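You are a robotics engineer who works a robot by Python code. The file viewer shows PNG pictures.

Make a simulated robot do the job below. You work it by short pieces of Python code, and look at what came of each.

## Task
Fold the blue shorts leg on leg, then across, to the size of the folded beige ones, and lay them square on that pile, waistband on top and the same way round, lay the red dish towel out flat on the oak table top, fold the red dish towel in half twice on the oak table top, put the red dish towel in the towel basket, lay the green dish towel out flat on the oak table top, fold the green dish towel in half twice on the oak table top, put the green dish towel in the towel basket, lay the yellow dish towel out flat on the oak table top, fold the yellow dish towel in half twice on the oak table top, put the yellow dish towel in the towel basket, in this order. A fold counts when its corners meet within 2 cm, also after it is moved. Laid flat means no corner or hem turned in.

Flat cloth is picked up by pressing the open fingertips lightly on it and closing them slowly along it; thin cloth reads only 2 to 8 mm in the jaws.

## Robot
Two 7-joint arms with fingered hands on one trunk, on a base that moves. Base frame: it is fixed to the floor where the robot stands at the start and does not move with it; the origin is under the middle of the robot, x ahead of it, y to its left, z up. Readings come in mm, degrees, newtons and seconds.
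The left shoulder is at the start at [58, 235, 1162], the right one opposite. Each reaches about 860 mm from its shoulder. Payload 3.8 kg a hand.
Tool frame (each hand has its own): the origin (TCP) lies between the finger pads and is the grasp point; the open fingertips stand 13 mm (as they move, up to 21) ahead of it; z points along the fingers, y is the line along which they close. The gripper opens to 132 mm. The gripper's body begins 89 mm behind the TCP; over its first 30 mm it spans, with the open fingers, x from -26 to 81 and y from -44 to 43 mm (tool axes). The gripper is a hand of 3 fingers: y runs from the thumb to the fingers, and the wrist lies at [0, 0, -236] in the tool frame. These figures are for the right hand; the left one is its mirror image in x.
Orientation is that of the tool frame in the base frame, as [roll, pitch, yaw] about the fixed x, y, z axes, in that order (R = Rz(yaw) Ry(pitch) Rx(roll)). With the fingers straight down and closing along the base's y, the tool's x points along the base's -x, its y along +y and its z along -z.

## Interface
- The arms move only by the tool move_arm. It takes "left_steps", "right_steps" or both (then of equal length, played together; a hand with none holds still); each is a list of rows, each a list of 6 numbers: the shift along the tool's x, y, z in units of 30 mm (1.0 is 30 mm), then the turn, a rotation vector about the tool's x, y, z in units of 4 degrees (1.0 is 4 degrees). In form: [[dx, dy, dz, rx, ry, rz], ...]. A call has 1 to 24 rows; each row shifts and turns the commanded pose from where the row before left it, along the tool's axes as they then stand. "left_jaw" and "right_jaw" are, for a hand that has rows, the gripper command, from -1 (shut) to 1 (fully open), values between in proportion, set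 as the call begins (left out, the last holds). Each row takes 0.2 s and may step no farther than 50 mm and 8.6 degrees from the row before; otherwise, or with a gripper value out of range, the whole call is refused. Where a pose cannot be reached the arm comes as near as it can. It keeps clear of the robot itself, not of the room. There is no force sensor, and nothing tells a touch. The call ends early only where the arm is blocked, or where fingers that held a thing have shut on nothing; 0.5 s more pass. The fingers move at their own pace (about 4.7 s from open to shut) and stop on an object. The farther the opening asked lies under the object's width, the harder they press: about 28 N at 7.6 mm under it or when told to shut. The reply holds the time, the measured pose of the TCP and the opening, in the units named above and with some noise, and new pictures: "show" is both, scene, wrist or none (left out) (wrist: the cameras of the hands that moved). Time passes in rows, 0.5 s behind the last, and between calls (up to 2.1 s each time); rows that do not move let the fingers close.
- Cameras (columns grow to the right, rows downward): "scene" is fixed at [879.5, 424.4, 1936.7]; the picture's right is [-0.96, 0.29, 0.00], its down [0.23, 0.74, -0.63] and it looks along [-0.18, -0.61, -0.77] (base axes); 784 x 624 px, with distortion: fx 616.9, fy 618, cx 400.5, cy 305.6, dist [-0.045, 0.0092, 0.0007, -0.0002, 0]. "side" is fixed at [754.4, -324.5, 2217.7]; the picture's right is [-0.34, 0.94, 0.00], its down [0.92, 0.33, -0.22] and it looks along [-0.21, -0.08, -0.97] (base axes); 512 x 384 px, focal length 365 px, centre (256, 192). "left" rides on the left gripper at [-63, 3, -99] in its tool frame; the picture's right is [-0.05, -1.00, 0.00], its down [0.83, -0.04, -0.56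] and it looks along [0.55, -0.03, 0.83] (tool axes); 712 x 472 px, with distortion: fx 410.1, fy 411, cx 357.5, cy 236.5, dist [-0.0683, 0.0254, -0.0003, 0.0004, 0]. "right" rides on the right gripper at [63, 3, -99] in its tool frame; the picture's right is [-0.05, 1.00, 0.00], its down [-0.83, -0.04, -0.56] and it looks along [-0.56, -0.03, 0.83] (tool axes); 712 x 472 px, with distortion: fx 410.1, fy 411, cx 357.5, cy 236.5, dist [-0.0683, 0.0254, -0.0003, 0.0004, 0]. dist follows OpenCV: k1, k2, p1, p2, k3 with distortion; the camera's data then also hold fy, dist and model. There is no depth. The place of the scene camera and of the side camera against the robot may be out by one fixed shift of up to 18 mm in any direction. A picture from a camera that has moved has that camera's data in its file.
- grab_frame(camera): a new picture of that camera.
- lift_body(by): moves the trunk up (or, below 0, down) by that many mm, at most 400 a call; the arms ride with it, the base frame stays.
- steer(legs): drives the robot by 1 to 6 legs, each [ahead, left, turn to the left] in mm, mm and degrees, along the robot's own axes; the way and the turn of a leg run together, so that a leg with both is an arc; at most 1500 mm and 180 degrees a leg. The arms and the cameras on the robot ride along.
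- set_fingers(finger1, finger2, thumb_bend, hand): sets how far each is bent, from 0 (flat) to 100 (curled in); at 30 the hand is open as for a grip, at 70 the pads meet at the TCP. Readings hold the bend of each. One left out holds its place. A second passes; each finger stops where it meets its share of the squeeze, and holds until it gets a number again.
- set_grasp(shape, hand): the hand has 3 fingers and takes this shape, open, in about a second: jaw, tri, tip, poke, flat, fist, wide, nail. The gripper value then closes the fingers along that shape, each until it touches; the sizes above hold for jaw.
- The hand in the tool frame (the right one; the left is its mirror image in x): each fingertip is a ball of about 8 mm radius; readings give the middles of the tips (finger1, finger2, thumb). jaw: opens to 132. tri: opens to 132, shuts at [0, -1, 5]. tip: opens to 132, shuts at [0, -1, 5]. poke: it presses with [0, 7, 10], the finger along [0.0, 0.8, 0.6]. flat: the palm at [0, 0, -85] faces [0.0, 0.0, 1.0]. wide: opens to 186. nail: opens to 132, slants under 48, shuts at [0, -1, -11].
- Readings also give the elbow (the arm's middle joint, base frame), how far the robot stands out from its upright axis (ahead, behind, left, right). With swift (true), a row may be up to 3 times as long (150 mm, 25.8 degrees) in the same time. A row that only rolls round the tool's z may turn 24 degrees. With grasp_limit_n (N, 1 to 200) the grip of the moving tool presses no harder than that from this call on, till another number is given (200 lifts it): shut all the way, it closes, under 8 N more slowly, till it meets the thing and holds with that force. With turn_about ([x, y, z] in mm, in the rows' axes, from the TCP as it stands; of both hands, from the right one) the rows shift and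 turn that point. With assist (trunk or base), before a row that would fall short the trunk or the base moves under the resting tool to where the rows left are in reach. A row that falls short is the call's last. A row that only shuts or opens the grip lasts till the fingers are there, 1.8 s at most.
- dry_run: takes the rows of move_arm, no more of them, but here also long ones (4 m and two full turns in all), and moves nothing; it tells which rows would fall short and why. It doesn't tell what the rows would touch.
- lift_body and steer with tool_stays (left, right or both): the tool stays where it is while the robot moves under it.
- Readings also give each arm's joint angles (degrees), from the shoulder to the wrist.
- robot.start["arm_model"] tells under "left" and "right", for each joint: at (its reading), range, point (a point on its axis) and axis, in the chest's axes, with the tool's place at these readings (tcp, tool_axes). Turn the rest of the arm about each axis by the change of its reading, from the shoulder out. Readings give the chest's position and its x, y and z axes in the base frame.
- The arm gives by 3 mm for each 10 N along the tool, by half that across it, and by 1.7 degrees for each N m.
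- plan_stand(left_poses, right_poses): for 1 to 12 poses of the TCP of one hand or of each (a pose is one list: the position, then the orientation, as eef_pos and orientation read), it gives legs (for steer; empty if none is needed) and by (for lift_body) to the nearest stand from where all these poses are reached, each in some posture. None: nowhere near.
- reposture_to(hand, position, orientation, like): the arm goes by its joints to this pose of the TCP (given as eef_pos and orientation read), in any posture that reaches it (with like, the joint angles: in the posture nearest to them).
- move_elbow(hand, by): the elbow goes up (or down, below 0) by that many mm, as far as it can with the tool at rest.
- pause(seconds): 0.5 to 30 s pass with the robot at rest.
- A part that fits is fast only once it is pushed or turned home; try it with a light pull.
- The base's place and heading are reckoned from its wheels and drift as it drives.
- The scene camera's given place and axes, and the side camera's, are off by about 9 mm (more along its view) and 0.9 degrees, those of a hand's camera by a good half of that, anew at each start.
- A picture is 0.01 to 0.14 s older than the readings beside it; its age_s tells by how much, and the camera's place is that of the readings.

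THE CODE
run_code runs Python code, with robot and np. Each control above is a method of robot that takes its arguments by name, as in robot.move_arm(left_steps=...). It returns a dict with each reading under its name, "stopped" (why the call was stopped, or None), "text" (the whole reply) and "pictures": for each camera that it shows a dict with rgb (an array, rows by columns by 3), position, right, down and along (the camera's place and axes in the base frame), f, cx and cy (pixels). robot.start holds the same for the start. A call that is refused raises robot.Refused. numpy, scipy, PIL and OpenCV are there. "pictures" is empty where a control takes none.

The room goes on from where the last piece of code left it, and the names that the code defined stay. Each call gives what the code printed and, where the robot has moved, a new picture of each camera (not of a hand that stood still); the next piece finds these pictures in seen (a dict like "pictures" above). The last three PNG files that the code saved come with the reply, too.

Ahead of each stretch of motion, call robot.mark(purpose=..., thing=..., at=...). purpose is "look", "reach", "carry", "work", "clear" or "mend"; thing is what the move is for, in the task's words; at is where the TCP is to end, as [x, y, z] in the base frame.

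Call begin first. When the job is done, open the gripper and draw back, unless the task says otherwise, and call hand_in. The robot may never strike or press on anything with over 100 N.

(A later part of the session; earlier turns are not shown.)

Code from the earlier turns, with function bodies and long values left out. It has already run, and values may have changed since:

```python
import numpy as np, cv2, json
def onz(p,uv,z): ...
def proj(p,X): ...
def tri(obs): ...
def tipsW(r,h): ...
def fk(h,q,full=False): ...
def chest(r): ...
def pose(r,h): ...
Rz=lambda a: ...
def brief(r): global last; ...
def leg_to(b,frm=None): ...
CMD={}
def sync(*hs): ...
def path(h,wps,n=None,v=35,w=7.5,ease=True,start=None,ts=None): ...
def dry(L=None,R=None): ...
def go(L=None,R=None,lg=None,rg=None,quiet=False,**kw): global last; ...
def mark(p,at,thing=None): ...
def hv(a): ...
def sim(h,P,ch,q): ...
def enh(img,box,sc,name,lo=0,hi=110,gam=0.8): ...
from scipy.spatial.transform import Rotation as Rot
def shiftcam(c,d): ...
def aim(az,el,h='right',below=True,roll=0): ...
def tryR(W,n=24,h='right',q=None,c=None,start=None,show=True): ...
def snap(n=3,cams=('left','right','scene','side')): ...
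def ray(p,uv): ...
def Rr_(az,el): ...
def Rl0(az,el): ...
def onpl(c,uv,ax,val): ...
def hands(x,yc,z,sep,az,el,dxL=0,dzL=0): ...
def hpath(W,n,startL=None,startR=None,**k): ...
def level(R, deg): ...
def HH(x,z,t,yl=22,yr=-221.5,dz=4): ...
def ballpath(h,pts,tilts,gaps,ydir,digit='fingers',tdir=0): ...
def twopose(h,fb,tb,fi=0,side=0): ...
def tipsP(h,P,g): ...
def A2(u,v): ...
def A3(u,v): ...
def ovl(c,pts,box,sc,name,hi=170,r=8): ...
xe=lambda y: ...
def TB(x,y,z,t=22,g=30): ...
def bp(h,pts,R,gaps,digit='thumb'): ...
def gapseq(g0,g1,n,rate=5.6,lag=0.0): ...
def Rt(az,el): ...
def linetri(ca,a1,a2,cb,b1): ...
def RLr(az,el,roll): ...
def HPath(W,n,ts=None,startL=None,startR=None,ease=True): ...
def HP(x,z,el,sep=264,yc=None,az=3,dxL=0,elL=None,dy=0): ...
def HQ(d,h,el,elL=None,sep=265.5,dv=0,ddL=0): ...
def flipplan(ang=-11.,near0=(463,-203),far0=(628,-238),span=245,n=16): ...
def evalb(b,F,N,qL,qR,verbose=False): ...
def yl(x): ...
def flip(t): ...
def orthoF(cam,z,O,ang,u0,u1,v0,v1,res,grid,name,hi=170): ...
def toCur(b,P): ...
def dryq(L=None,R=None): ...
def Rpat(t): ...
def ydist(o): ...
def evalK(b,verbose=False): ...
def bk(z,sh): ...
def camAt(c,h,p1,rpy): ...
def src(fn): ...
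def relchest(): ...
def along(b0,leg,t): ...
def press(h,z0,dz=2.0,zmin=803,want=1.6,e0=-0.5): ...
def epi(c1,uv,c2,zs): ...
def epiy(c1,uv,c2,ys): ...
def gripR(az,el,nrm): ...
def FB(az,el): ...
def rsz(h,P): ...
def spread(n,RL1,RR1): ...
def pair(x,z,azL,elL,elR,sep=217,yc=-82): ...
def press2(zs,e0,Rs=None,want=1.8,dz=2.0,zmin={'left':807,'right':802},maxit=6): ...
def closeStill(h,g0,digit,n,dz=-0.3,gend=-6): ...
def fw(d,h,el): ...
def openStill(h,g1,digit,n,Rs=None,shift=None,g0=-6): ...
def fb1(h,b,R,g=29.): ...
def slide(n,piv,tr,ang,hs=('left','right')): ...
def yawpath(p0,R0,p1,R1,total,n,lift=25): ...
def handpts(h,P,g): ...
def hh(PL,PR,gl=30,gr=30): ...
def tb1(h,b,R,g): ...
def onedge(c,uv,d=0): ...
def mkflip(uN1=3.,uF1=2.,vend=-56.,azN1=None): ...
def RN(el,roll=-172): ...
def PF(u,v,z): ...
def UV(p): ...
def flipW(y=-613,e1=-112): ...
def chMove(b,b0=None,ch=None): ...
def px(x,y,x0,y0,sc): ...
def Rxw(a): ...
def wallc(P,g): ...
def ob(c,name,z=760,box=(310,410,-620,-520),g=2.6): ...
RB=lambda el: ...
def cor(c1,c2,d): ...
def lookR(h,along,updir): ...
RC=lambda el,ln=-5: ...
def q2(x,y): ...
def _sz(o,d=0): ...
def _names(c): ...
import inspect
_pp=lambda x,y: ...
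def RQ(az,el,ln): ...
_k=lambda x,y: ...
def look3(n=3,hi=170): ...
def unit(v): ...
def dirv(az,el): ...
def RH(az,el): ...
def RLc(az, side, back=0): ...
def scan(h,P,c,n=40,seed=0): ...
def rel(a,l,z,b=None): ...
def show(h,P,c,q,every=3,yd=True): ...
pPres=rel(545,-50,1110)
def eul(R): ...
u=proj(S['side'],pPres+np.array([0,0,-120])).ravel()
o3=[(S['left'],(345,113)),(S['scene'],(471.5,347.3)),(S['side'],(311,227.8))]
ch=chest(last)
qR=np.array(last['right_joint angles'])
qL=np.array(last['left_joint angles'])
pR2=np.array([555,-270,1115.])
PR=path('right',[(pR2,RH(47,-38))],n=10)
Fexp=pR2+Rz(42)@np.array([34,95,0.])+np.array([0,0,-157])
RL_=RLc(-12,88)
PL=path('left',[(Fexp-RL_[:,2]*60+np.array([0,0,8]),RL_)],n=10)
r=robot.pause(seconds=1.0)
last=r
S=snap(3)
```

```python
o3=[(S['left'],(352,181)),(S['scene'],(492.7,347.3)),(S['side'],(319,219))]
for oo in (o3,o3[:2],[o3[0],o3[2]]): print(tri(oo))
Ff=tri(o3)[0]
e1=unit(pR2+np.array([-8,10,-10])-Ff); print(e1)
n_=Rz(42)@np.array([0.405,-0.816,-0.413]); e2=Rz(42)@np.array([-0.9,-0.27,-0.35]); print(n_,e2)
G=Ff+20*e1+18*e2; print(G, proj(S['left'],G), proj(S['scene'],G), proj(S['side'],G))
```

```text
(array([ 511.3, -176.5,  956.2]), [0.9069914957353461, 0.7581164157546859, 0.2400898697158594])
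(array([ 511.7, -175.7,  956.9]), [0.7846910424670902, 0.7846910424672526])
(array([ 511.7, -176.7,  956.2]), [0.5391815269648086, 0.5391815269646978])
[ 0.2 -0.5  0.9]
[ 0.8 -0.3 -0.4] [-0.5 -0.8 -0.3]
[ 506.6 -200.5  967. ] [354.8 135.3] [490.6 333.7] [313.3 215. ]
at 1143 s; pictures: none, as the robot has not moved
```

```python
RL_=RLc(-16,88,-10)
pG=G-5*RL_[:,2]
PL=path('left',[(pG-RL_[:,2]*35,RL_),(pG,RL_)],n=6)
ch=chest(last); o=show('left',PL,ch,np.array(last['left_joint angles']),6)
mark('mend',pG)
r=go(L=PL,lg=36,quiet=True)
S=snap(1,('left',)); enh(S['left']['rgb'],(150,0,570,330),2.2,'a.png',hi=200)
r=go(L=[PL[-1]]*9,lg=-8)
print(last['left_fingertips'])
S=snap(2); enh(S['left']['rgb'],(150,0,570,330),2.2,'b.png',hi=200)
enh(S['scene']['rgb'],(400,240,550,420),5.5,'c.png',hi=220)
```

```text
l 5 0.2 [ 68.  65. -69. 105.  16.  25. 153.] el [ 524.  311. 1069.] tcp [ 508. -196.  967.] 466 (731, 1043, 772)
  err left [-0.6 -0.6 -0.4] [ 0.1 -0.1 -0.1] gap 36.7 tipz [973.5 950.3 971.3]
t 1148.3 stopped None base [61.9, 21.5, -28.9] chest [76.6, 15.9, 1145.3] trunk [-441.0, 40.0]
  left [507.5, -196.1, 966.9] [-102.0, 79.9, 151.7] gap 0.0 q [ 68.  65. -70. 105.  16.  25. 153.] el [ 525.  310. 1070.]
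  right [553.7, -269.9, 1115.3] [-179.8, -52.6, 46.7] gap 0.0 q [108.  64. -74.  91. 128. -48.  57.] el [ 142. -496. 1228.]
  err left [-0.5 -0.4 -0.3] [ 0.1 -0.2 -0.1] gap 0.0 tipz [977.5 954.3 968.1]
[[-12.3, 7.0, 7.3], [11.4, 6.5, 6.3], [0.2, -9.5, 5.7]]
at 1148 s; pictures: scene, left, side, a.png, b.png, c.png
```

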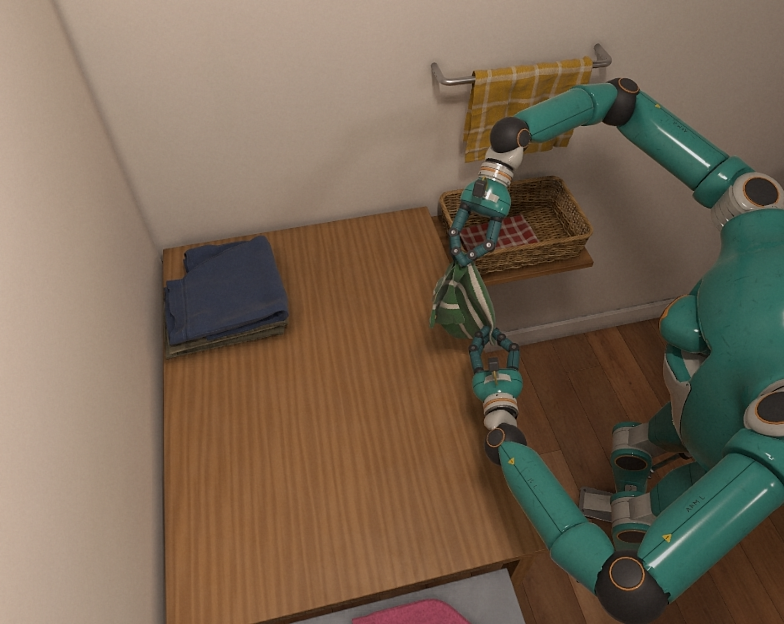

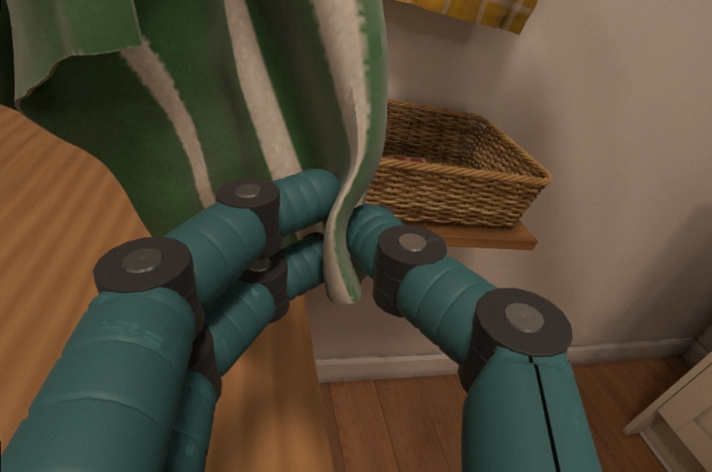

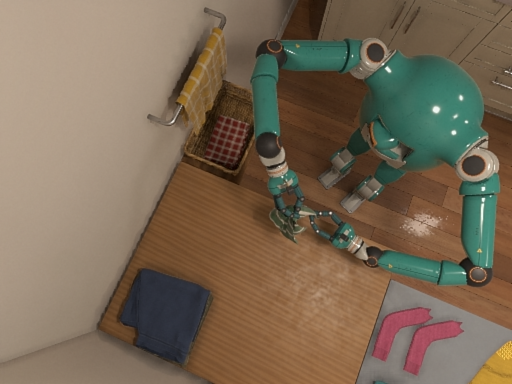

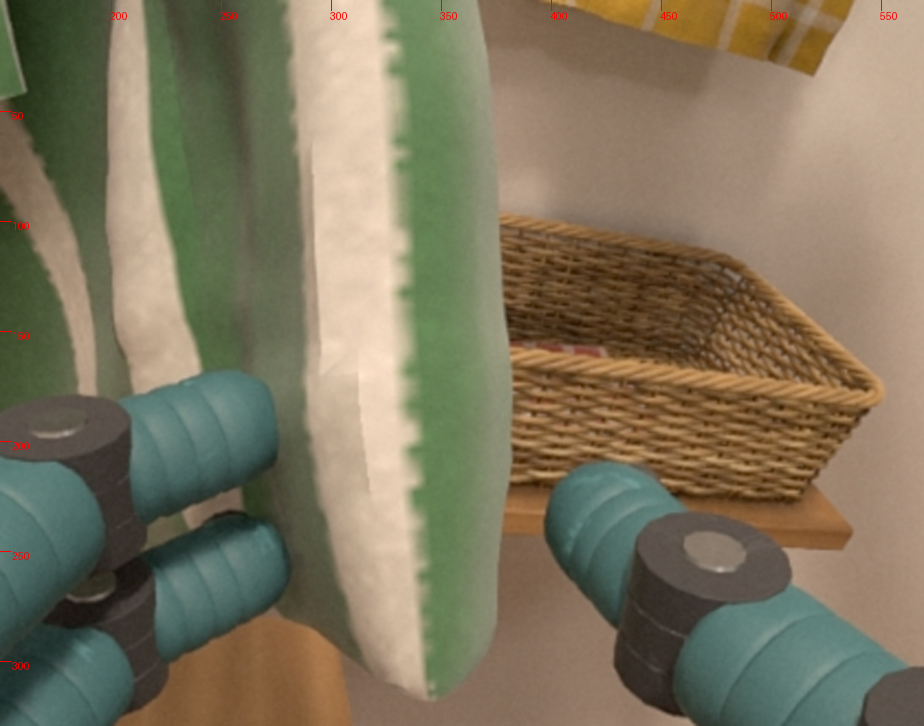

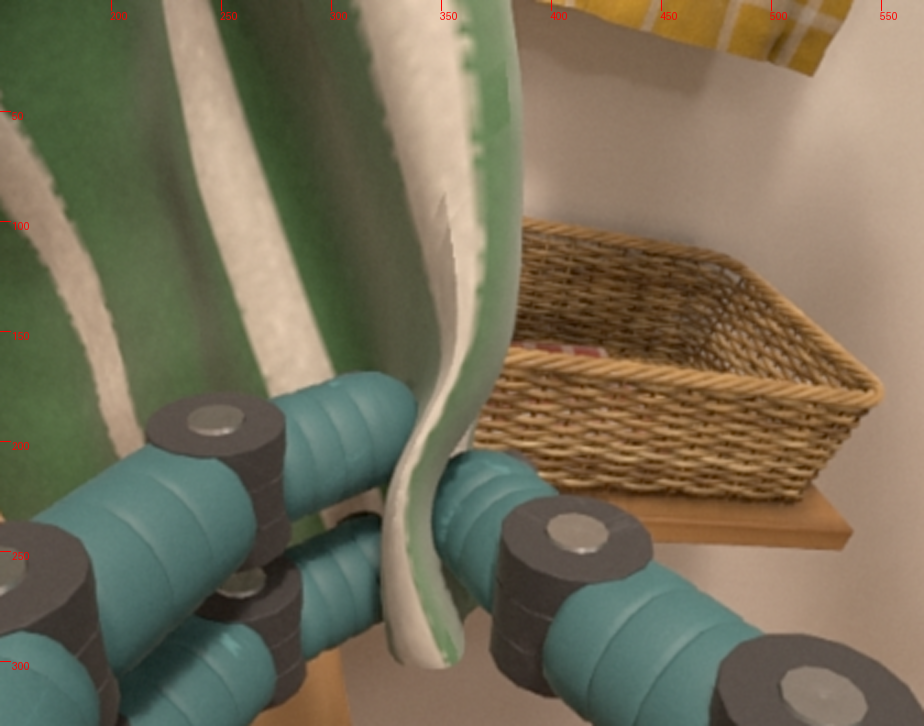

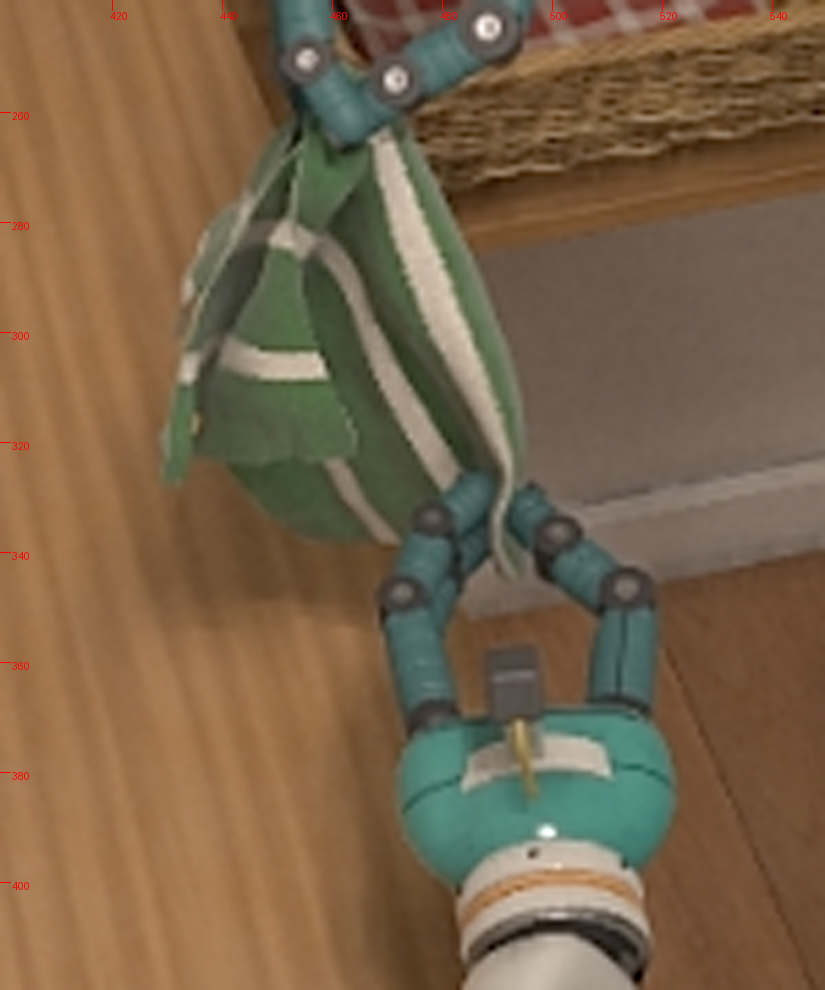

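```python
ch=chest(last); qR=np.array(last['right_joint angles']); qL=np.array(last['left_joint angles'])
offR=np.array([-6.3,2.4,5.7]); offL=np.array([0,-1.2,6.3])
def pinchW(h,P): return P[0]+P[1]@(offR if h=='right' else offL)
def fromPinch(h,X,R): return (np.array(X,float)-R@(offR if h=='right' else offL),R)
a0=pinchW('right',CMD['right']); l0=pinchW('left',CMD['left']); print(a0,l0,np.linalg.norm(a0-l0))
hd=last['robot x, y, heading'][2]
a1=rel(515,-33,1020); l1=rel(515,135,1020)
from scipy.spatial.transform import Slerp
def slerpR(R0,R1,s): return Slerp([0,1],Rot.from_matrix([R0,R1]))([s]).as_matrix()[0]
RR1=RH(hd+35,-40); RL1=RLc(hd,32,15)
n=14; PL=[];PR=[]
for i in range(1,n+1):
    t=i/n; s=t*t*(3-2*t)
    mid=(a0+l0)/2*(1-s)+(a1+l1)/2*s
    d=unit((l0-a0)*(1-s)+(l1-a1)*s)*(np.linalg.norm(a0-l0)*(1-s)+168*s)
    PR.append(fromPinch('right',mid-d/2,slerpR(CMD['right'][1],RR1,s))); PL.append(fromPinch('left',mid+d/2,slerpR(CMD['left'][1],RL1,s)))
print(rsz('right',PR),rsz('left',PL))
oR=show('right',PR,ch,qR,4); oL=show('left',PL,ch,qL,4); print(hh(PL,PR,0,0))
```

```text
[ 557.2 -271.2 1106.5] [ 505.1 -201.5  967.2] 164.28698671531407
([1, 2, 4, 6, 9, 11, 13, 14, 14, 12, 10, 8, 5, 2], [0.6, 1.7, 2.6, 3.3, 3.8, 4.2, 4.4, 4.4, 4.2, 3.8, 3.3, 2.6, 1.7, 0.6]) ([2, 5, 9, 12, 14, 16, 17, 16, 14, 11, 8, 6, 3, 1], [0.9, 2.5, 3.9, 4.9, 5.7, 6.3, 6.6, 6.6, 6.3, 5.7, 4.9, 3.9, 2.5, 0.9])
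r 3 0.1 [112.  68. -79.  99. 120. -40.  71.] el [ 123. -500. 1244.] tcp [ 545. -273. 1107.] 146 (146, 212, 342)
r 7 0.2 [121.  73. -95. 117.  84. -30. 120.] el [  96. -499. 1276.] tcp [ 516. -275. 1070.] 156 (155, 211, 384)
r 11 0.1 [116.  68. -91. 128.  53. -46. 160.] el [ 120. -496. 1258.] tcp [ 498. -258. 1033.] 153 (152, 215, 443)
r 13 0.1 [115.  67. -90. 129.  50. -50. 164.] el [ 129. -495. 1251.] tcp [ 496. -254. 1028.] 152 (152, 216, 454)
l 3 0.1 [ 81.  73. -82. 108.   9.  24. 160.] el [ 531.  320. 1135.] tcp [ 521. -171.  970.] 494 (739, 1052, 791)
l 7 0.1 [ 125.   78. -123.  109.   -1.   27.  171.] el [ 513.  304. 1276.] tcp [ 556. -126.  996.] 547 (738, 1035, 804)
l 11 17.7 [ 151.   66. -146.  107.   -3.   29.  172.] el [ 475.  252. 1368.] tcp [ 577. -108. 1022.] 570 (705, 982, 774)
l 13 29.2 [ 153.   65. -146.  107.   -5.   30.  172.] el [ 471.  246. 1374.] tcp [ 579. -106. 1025.] 573 (697, 976, 766)
[130, 130, 130, 130, 130, 130, 130, 129, 127, 126, 124, 123, 122, 122]
at 1148 s; pictures: none, as the robot has not moved
```

```python
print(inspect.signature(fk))
PT=fromPinch('left',l1,RL1)
scan('left',PT,ch,50)
x=fk('left',qL,ch); print(type(x),len(x)); print(x)
```

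```text
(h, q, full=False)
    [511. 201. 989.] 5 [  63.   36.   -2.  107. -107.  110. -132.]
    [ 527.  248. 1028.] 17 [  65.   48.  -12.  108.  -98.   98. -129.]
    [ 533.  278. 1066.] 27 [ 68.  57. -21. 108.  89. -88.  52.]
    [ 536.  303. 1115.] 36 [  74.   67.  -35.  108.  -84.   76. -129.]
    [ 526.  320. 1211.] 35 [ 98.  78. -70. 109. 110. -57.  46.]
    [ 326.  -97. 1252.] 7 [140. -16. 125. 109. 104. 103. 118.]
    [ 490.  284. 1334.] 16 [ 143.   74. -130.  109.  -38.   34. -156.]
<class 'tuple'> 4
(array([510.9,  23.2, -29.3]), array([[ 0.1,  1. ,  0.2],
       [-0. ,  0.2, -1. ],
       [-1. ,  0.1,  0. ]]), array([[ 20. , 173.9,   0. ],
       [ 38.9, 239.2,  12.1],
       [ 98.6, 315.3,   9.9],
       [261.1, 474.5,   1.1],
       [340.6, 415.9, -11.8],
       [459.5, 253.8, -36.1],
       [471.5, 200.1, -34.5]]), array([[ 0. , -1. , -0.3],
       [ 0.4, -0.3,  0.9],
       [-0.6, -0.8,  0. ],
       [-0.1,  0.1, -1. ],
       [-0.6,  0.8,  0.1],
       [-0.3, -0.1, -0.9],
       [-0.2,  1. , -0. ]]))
at 1148 s; pictures: none, as the robot has not moved
```

```python
def fkW(h,q,c):
    p,R=fk(h,q)[:2]; return c[0]+c[1]@p, c[1]@R
print(np.round(fkW('left',qL,ch)[0],1))
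qT=sim('left',[PT]*3,ch,np.array([70,60,-28,108,92,-82,52.]))[-1][1]; print(np.round(qT))
qA=np.array([68,63,-63,105,22,-10,145.])
n=20; Rs=[]
for i in range(1,n+1):
    t=i/n
    q=qL+(qA-qL)*(t/0.3) if t<=0.3 else qA+(qT-qA)*((t-0.3)/0.7)
    p,R=fkW('left',q,ch); Rs.append(R)
    if i%2==0: print(i,np.round(p),np.round(R[:,2],2),np.round(R[:,1],2))
```

```text
[ 507.8 -195.7  967.2]
[ 70.  62. -27. 108.  92. -82.  52.]
2 [ 549. -210.  960.] [-0.1 -1.  -0.1] [ 1.  -0.1 -0.1]
4 [ 590. -215.  952.] [ 0.1 -1.  -0.2] [ 1.   0.1 -0.1]
6 [ 629. -212.  944.] [ 0.2 -0.9 -0.3] [ 1.   0.2 -0. ]
8 [ 661. -205.  961.] [ 0.3 -0.9 -0.3] [0.9 0.3 0.1]
10 [ 679. -194.  973.] [ 0.4 -0.8 -0.4] [0.9 0.3 0.2]
12 [ 682. -181.  980.] [ 0.4 -0.8 -0.5] [0.9 0.3 0.2]
14 [ 671. -166.  987.] [ 0.3 -0.7 -0.6] [0.9 0.2 0.3]
16 [ 649. -150.  995.] [ 0.2 -0.7 -0.7] [1.  0.  0.3]
18 [ 617. -130. 1008.] [ 0.1 -0.6 -0.8] [ 0.9 -0.2  0.3]
20 [ 579. -106. 1025.] [-0.1 -0.6 -0.8] [ 0.8 -0.5  0.3]
at 1148 s; pictures: none, as the robot has not moved
```

```python
def mkspread(bulge,n=20):
    PL=[];PR=[]
    for i in range(1,n+1):
        t=i/n; s=t*t*(3-2*t)
        q=qL+(qA-qL)*(t/0.3) if t<=0.3 else qA+(qT-qA)*((t-0.3)/0.7)
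        pj,R=fkW('left',q,ch)
        if i==n: R=RL1
        lj=pinchW('left',(pj,R)); ls=l0*(1-s)+l1*s
        l=ls+bulge*(lj-ls)*(1 if i<n else 0)
        d=unit((l0-a0)*(1-s)+(l1-a1)*s)*(np.linalg.norm(a0-l0)*(1-s)+168*s)
        PL.append(fromPinch('left',l,R)); PR.append(fromPinch('right',l-d,slerpR(CMD['right'][1],RR1,s)))
    return PL,PR
for bl in (0.0,0.5,1.0):
    PL,PR=mkspread(bl); print('bulge',bl)
    oL=show('left',PL,ch,qL,4)
    oR=sim('right',PR,ch,qR); print('R',max(x[0] for x in oR),np.round(oR[-1][1]))
```

```text
bulge 0.0
l 3 0.1 [ 57.  67. -54. 124.  17. -11. 148.] el [ 505.  344. 1050.] tcp [ 514. -186.  974.] 478 (725, 1075, 783)
l 7 0.1 [ 59.  68. -51. 136.  15. -41. 148.] el [ 510.  341. 1061.] tcp [ 530. -163.  988.] 504 (715, 1073, 782)
l 11 0.1 [ 74.  75. -57. 137.  36. -51. 137.] el [ 523.  339. 1131.] tcp [ 551. -136. 1005.] 535 (706, 1072, 782)
l 15 0.2 [ 89.  82. -64. 127.  74. -47.  99.] el [ 518.  345. 1193.] tcp [ 570. -115. 1019.] 562 (705, 1077, 783)
l 19 0.0 [ 93.  77. -63. 109. 108. -60.  47.] el [ 528.  319. 1196.] tcp [ 579. -106. 1025.] 573 (701, 1052, 771)
R 0.19492815057064816 [114.  67. -89. 129.  51. -50. 163.]
bulge 0.5
l 3 0.1 [ 62.  66. -60. 115.  17.  -5. 149.] el [ 516.  325. 1059.] tcp [ 552. -200.  963.] 475 (717, 1057, 770)
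l 7 0.1 [ 66.  68. -59. 121.  17. -29. 148.] el [ 522.  324. 1080.] tcp [ 595. -184.  975.] 506 (700, 1056, 764)
l 11 0.1 [ 84.  75. -69. 123.  38. -38. 134.] el [ 531.  320. 1155.] tcp [ 617. -159.  992.] 538 (690, 1053, 763)
l 15 0.1 [101.  79. -80. 118.  78. -39.  94.] el [ 524.  322. 1216.] tcp [ 609. -132. 1007.] 559 (693, 1054, 768)
l 19 0.0 [103.  79. -77. 109. 113. -54.  45.] el [ 523.  319. 1226.] tcp [ 579. -106. 1025.] 573 (701, 1051, 771)
R 0.17679553068722567 [116.  67. -91. 129.  50. -49. 165.]
bulge 1.0
l 3 0.1 [ 68.  64. -65. 105.  17.   2. 151.] el [ 527.  303. 1067.] tcp [ 590. -215.  952.] 476 (712, 1035, 758)
l 7 0.1 [ 76.  66. -68. 106.  19. -18. 150.] el [ 536.  294. 1099.] tcp [ 661. -205.  961.] 517 (692, 1026, 746)
l 11 0.1 [ 98.  71. -89. 107.  40. -23. 136.] el [ 541.  283. 1189.] tcp [ 682. -181.  980.] 549 (681, 1016, 744)
l 15 0.2 [ 123.   73. -112.  108.   89.  -22.   88.] el [ 522.  277. 1274.] tcp [ 649. -150.  995.] 560 (684, 1009, 752)
l 19 0.1 [ 121.   80. -100.  109.  122.  -45.   39.] el [ 512.  311. 1273.] tcp [ 579. -106. 1025.] 573 (701, 1042, 771)
R 0.19172714746297445 [119.  67. -95. 129.  50. -47. 167.]
at 1148 s; pictures: none, as the robot has not moved
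```

```python
RR1=RH(hd+42,-40)
PL,PR=mkspread(0.0,18); print(rsz('left',PL)[1],hh(PL,PR,0,0))
d_=dry(PL,PR)
mark('mend',PL[-1][0])
r=go(L=PL,R=PR)
print(last['left_fingertips'],last['right_fingertips'])
r=robot.pause(seconds=1.0); last=r
S=snap(3)
enh(S['left']['rgb'],(0,0,712,472),1.5,'a.png',hi=200)
enh(S['right']['rgb'],(0,0,712,472),1.5,'b.png',hi=200)
u=proj(S['scene'],(a1+l1)/2+np.array([0,0,-60])).ravel()
enh(S['scene']['rgb'],(int(u[0])-80,int(u[1])-80,int(u[0])+80,int(u[1])+80),6,'c.png',hi=220)
```

```text
[6.1, 6.0, 5.9, 5.9, 5.8, 5.2, 4.7, 4.4, 4.3, 4.4, 4.7, 5.1, 5.6, 6.2, 6.9, 7.5, 8.2, 8.8] [130, 130, 131, 132, 132, 133, 134, 134, 135, 134, 131, 129, 127, 128, 129, 128, 127, 126]
every row is in reach
Traceback (most recent call last):
  File "code655", line 5, in <module>
    r=go(L=PL,R=PR)
  File "code17", line 30, in go
    r=robot.move_arm(**kw)
Refused: row 18 steps farther than a row can; nothing moved
at 1148 s; pictures: scene, side
```

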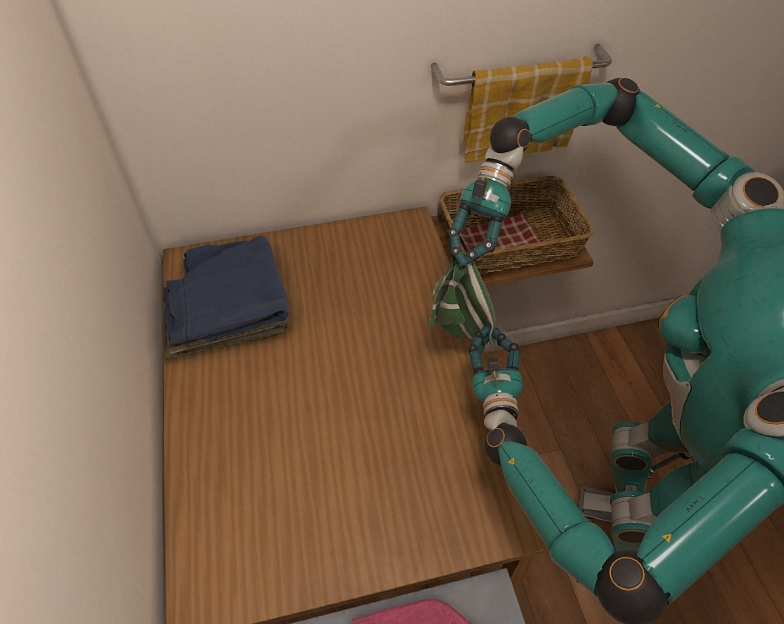

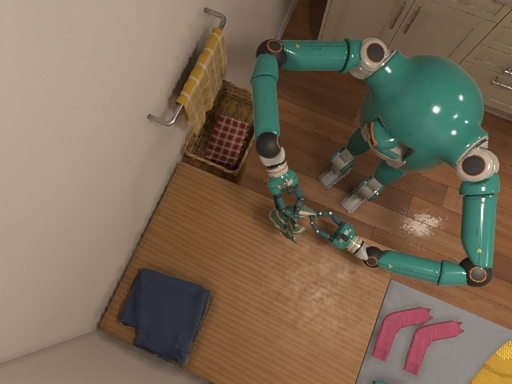

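```python
for h in ('left','right'): print(h,np.round(CMD[h][0]-pose(last,h)[0],1))
assert np.linalg.norm(CMD['left'][0]-pose(last,'left')[0])<3 and np.linalg.norm(CMD['right'][0]-pose(last,'right')[0])<3
PL,PR=mkspread(0.0,21); print(max(rsz('left',PL)[1]))
r=go(L=PL,R=PR)
print(last['left_fingertips'],last['right_fingertips'])
r=robot.pause(seconds=1.0); last=r
S=snap(3)
enh(S['left']['rgb'],(0,0,712,472),1.5,'a.png',hi=200)
enh(S['right']['rgb'],(0,0,712,472),1.5,'b.png',hi=200)
u=proj(S['scene'],(a1+l1)/2+np.array([0,0,-60])).ravel()
enh(S['scene']['rgb'],(int(u[0])-80,int(u[1])-80,int(u[0])+80,int(u[1])+80),6,'c.png',hi=220)
```

```text
left [0.5 0.4 0.3]
right [ 1.3 -0.1 -0.3]
7.6
t 1153.0 stopped None base [62.0, 21.5, -28.9] chest [76.3, 15.8, 1146.2] trunk [-441.0, 40.0]
  left [579.7, -107.0, 1024.8] [162.7, 30.8, 52.0] gap 0.0 q [ 93.  77. -63. 109. 108. -60.  47.] el [ 529.  318. 1197.]
  right [495.3, -253.6, 1028.9] [-179.3, -50.2, 12.4] gap 0.0 q [116.  70. -93. 128.  54. -40. 155.] el [ 114. -499. 1257.]
  err left [ 0.3 -0.8 -0.7] [ 0.1  0.2 -0. ] gap 0.0 tipz [1026.9 1015.5 1018.9]
  err right [-0.7  0.4  0.4] [ 0.5 -0.1 -0.2] gap 0.0 tipz [1035.6 1015.1 1026.4]
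[[-12.3, 7.0, 7.3], [11.4, 6.5, 6.3], [0.0, -9.0, 4.4]] [[11.8, -3.0, 3.8], [-12.2, 6.7, 6.8], [0.5, -1.2, 4.5]]
at 1154 s; pictures: scene, right, left, side, a.png, b.png, c.png
```

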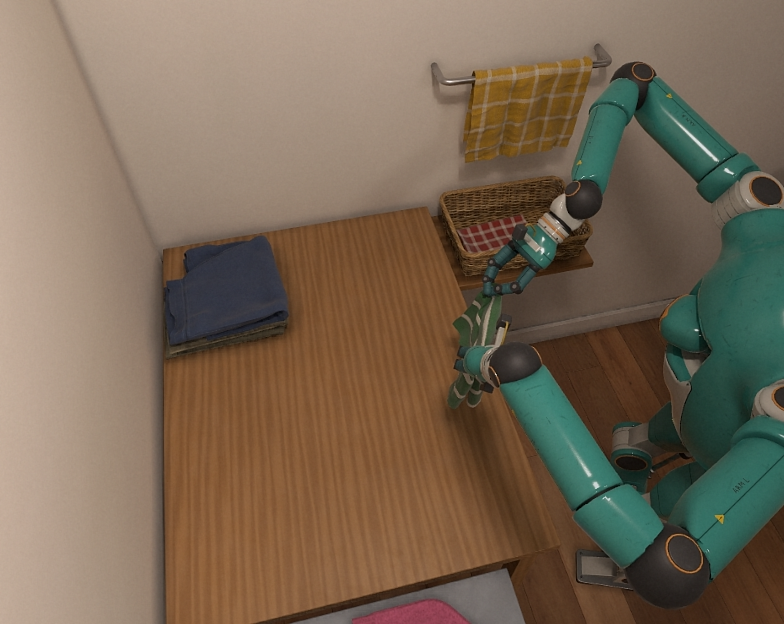

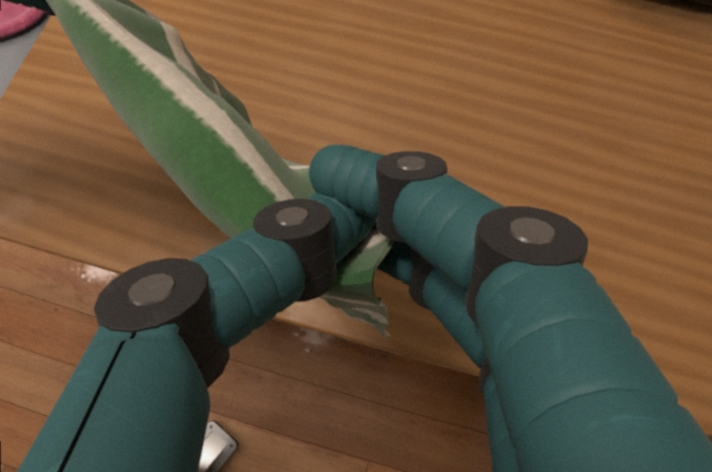

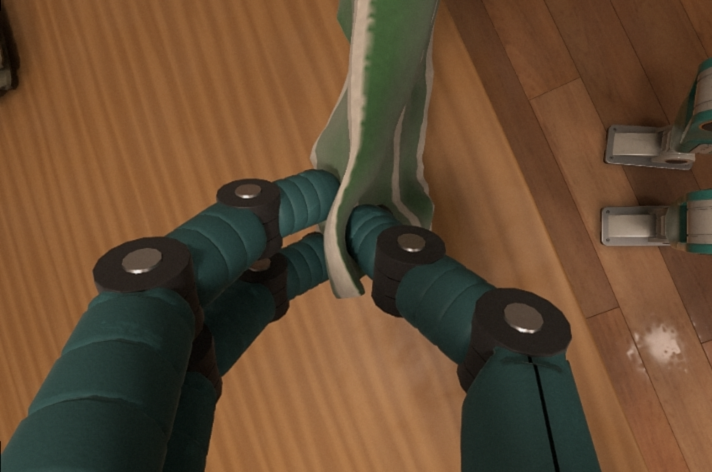

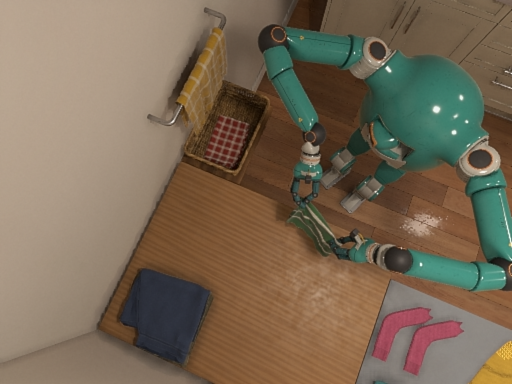

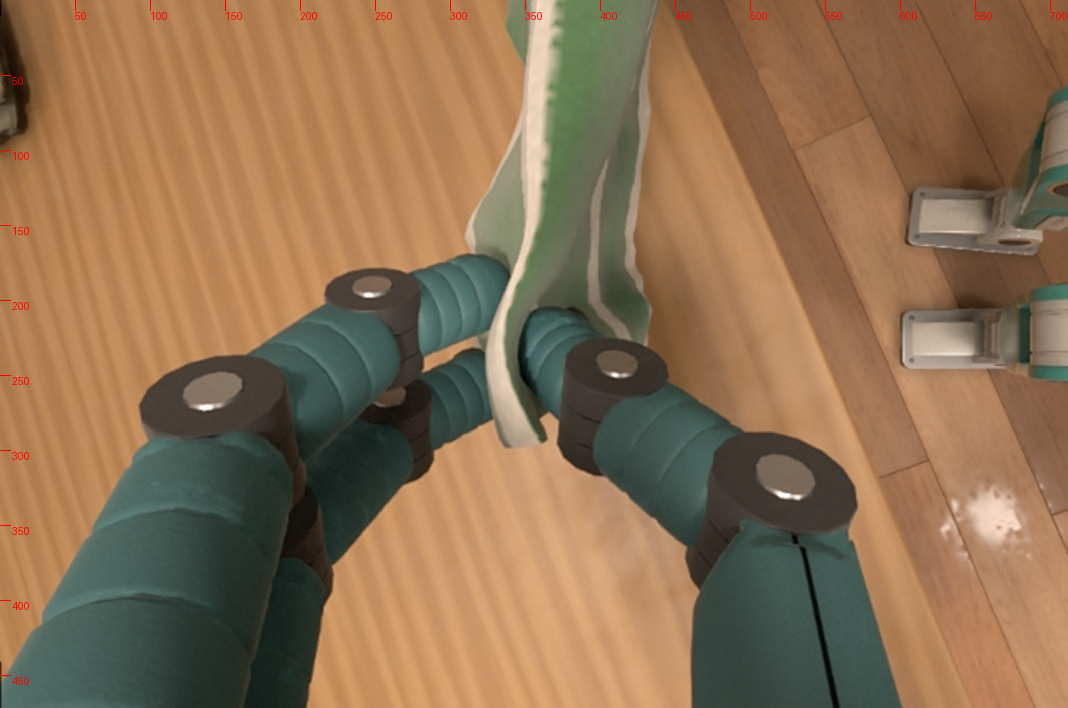

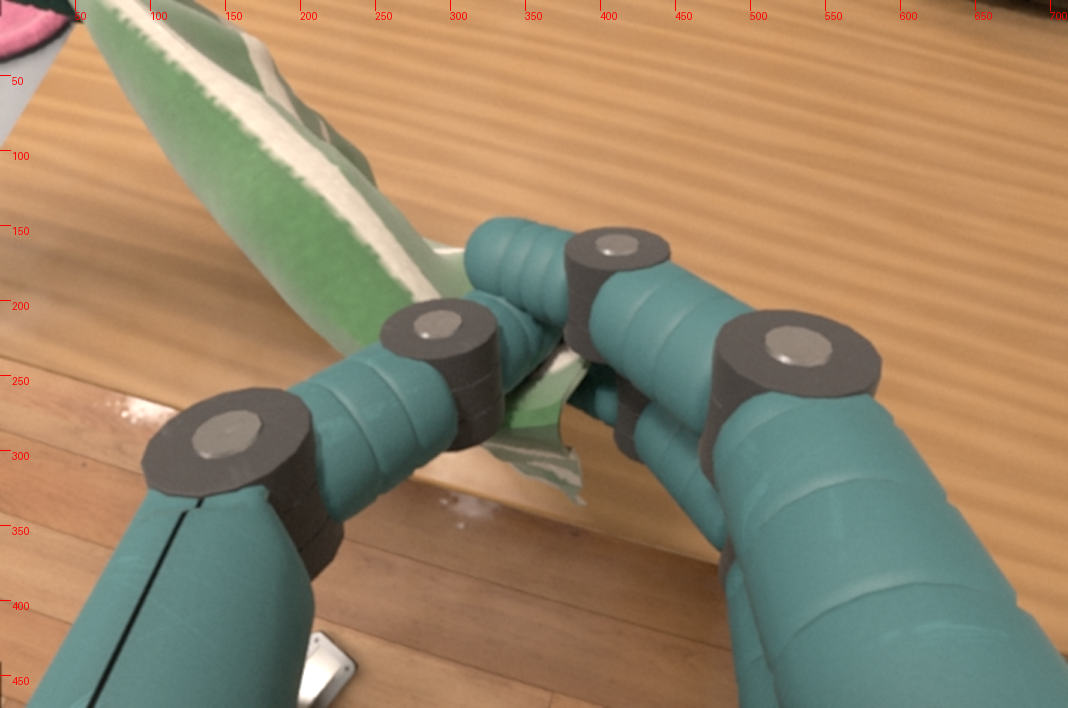

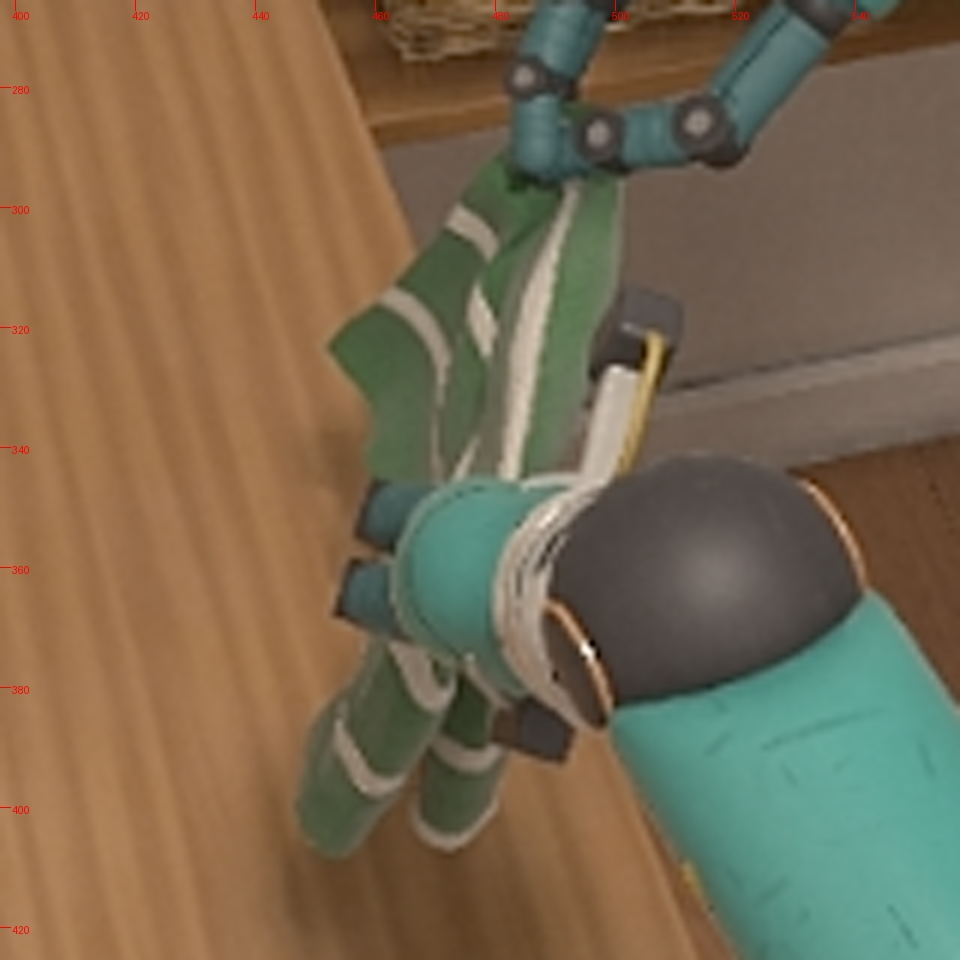

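```python
enh(S['side']['rgb'],(275,180,375,275),9,'a.png',hi=220)
enh(S['side']['rgb'],(256,0,512,192),4,'b.png',hi=220)
for uv in ((322,30),(345,42),(440,48),(455,68),(500,100)): print(uv,np.round(onz(S['side'],uv,0)))
b1=(205,25,-90); c1=chMove(b1); print(leg_to(b1))
qR=np.array(last['right_joint angles']); qL=np.array(last['left_joint angles'])
def mklay(a_s,RRs,RLs,n=22,xR=175,sep=167,yend=-668,zend=(776,779),dz=0):
    # waypoints: y,z, right(az,el), left(side,back)
    W=[(-487,945,(-52,-42),(30,14)),(-540,925,(-55,-46),(27,15)),(-582,888,(-58,-52),(23,18)),(-612,845,(-60,-57),(19,21)),(-636,808,(-62,-60),(16,24)),(yend,None,(-64,-62),(14,26))]
    wr=[];wl=[]
    for y,z,(az,el),(sd_,bk) in W:
        zr,zl=(z+dz,z+dz) if z else zend
        wr.append(fromPinch('right',(xR,y,zr),RH(az,el))); wl.append(fromPinch('left',(xR+sep,y,zl),RLc(-90,sd_,bk)))
    return wl,wr
wl,wr=mklay(None,None,None)
def moved(P,b):
    b0=np.array(last['robot x, y, heading']); Rm=Rz(b[2]-b0[2])
    return (np.array([b[0],b[1],0])+Rm@(P[0]-np.array([b0[0],b0[1],0])),Rm@P[1])
sR=moved(CMD['right'],b1); sL=moved(CMD['left'],b1); print(pinchW('right',sR),pinchW('left',sL))
oR=show('right',[sR]+wr,c1,qR,1); oL=show('left',[sL]+wl,c1,qL,1); print(hh(wl,wr,0,0))
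```

```text
(322, 30) [-940. -452.    0.]
(345, 42) [-905. -276.    0.]
(440, 48) [-1084.   346.     0.]
(455, 68) [-971.  477.    0.]
(500, 100) [-843.  809.    0.]
[73.13879145275946, 131.1408821259023, -61.1]
[ 172. -490. 1020.] [ 340. -490. 1020.]
r 0 0.1 [116.  69. -93. 127.  54. -40. 155.] el [-225. -273. 1258.] tcp [ 174. -488. 1028.] 157 (283, 420, 360)
r 1 0.2 [105.  63. -92. 127.  40. -47. 165.] el [-211. -298. 1207.] tcp [ 177. -486.  953.] 161 (300, 396, 367)
r 2 0.1 [109.  57. -98. 114.  48. -41. 160.] el [-179. -316. 1216.] tcp [ 177. -539.  933.] 112 (248, 380, 311)
r 3 0.2 [ 112.   49. -104.   99.   61.  -37.  152.] el [-138. -335. 1214.] tcp [ 178. -582.  896.] 89 (207, 363, 258)
r 4 0.1 [ 110.   41. -107.   85.   74.  -35.  141.] el [-101. -349. 1192.] tcp [ 178. -613.  853.] 83 (187, 351, 216)
r 5 0.1 [ 106.   35. -106.   72.   82.  -35.  132.] el [ -73. -356. 1161.] tcp [ 178. -637.  816.] 74 (184, 345, 185)
r 6 0.1 [ 100.   27. -103.   53.   92.  -37.  117.] el [ -38. -356. 1119.] tcp [ 178. -670.  784.] 56 (185, 346, 148)
l 0 0.1 [ 93.  77. -63. 109. 108. -59.  47.] el [ 691. -239. 1197.] tcp [ 343. -490. 1025.] 155 (220, 502, 298)
l 1 0.2 [ 87.  75. -68. 110. 100. -54.  48.] el [ 691. -244. 1171.] tcp [ 345. -487.  951.] 160 (224, 497, 298)
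l 2 0.1 [ 89.  67. -70.  98.  98. -56.  44.] el [ 662. -274. 1157.] tcp [ 345. -540.  931.] 112 (180, 466, 249)
l 3 0.0 [ 89.  61. -73.  89.  92. -54.  43.] el [ 636. -295. 1139.] tcp [ 344. -581.  894.] 84 (164, 444, 220)
l 4 0.1 [ 88.  55. -76.  82.  85. -51.  44.] el [ 613. -309. 1120.] tcp [ 344. -611.  851.] 73 (171, 428, 202)
l 5 0.1 [ 87.  50. -78.  76.  79. -47.  45.] el [ 591. -318. 1101.] tcp [ 344. -635.  814.] 72 (187, 418, 190)
l 6 0.1 [ 86.  43. -79.  64.  78. -44.  40.] el [ 559. -329. 1081.] tcp [ 344. -666.  785.] 61 (196, 406, 166)
[122, 120, 109, 95, 85, 79]
at 1154 s; pictures: a.png, b.png
```

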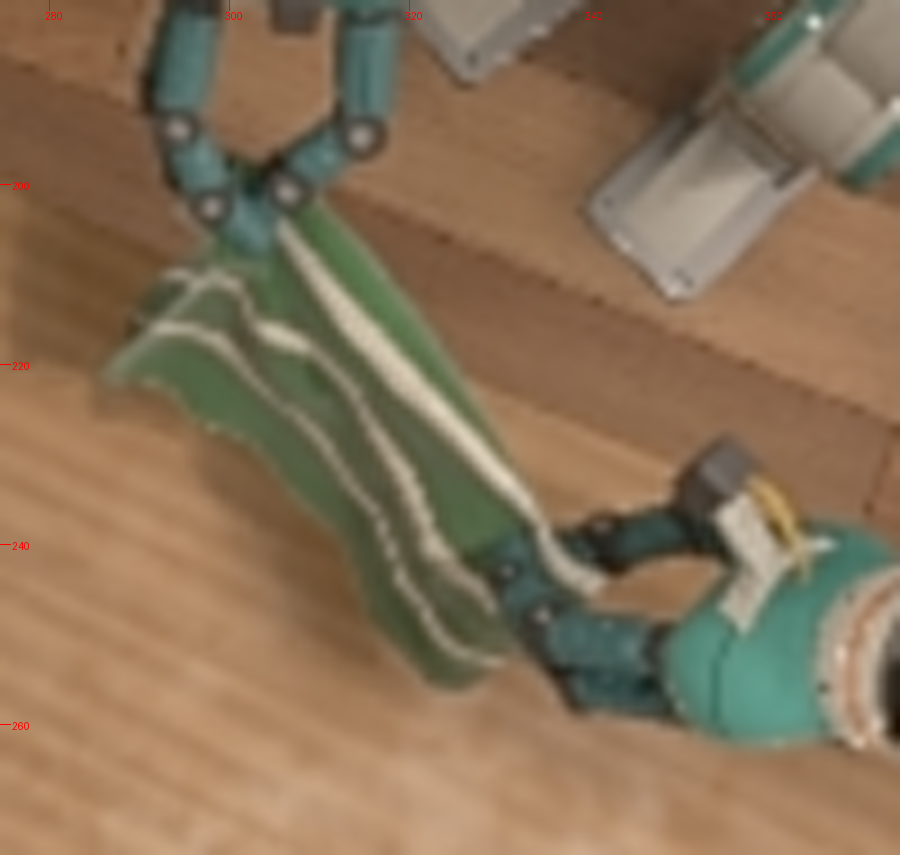

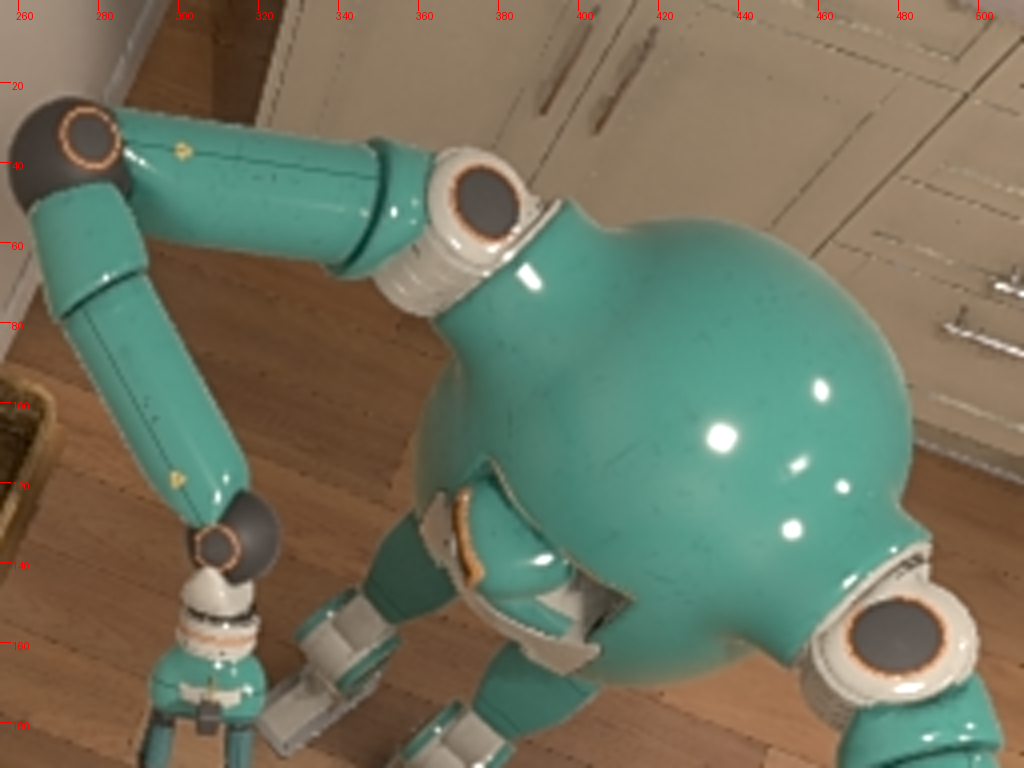

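```python
mark('mend',(258,-490,1020))
r=robot.steer(legs=[leg_to(b1)]); last=r; sync(); brief(r)
print(last['left_fingertips'],last['right_fingertips'])
S=snap(3)
enh(S['left']['rgb'],(0,0,712,472),1.5,'a.png',hi=200)
enh(S['right']['rgb'],(0,0,712,472),1.5,'b.png',hi=200)
enh(S['side']['rgb'],(180,80,310,200),8,'c.png',hi=220)
```

```text
t 1157.2 stopped None base [212.2, 29.9, -88.2] chest [209.9, 16.0, 1146.2] trunk [-442.0, 40.0]
  left [360.9, -479.8, 1024.9] [162.5, 30.7, -7.2] gap 0.0 q [ 93.  77. -63. 109. 108. -60.  48.] el [ 701. -219. 1197.]
  right [191.7, -481.7, 1029.1] [-179.3, -50.2, -46.8] gap 0.0 q [116.  70. -93. 128.  54. -40. 155.] el [-214. -279. 1257.]
[[-11.8, 6.2, 5.4], [11.4, 6.5, 6.3], [0.0, -9.0, 4.4]] [[11.8, -3.0, 3.8], [-12.2, 6.7, 6.8], [0.5, -1.2, 4.5]]
at 1158 s; pictures: scene, right, left, side, a.png, b.png, c.png
```

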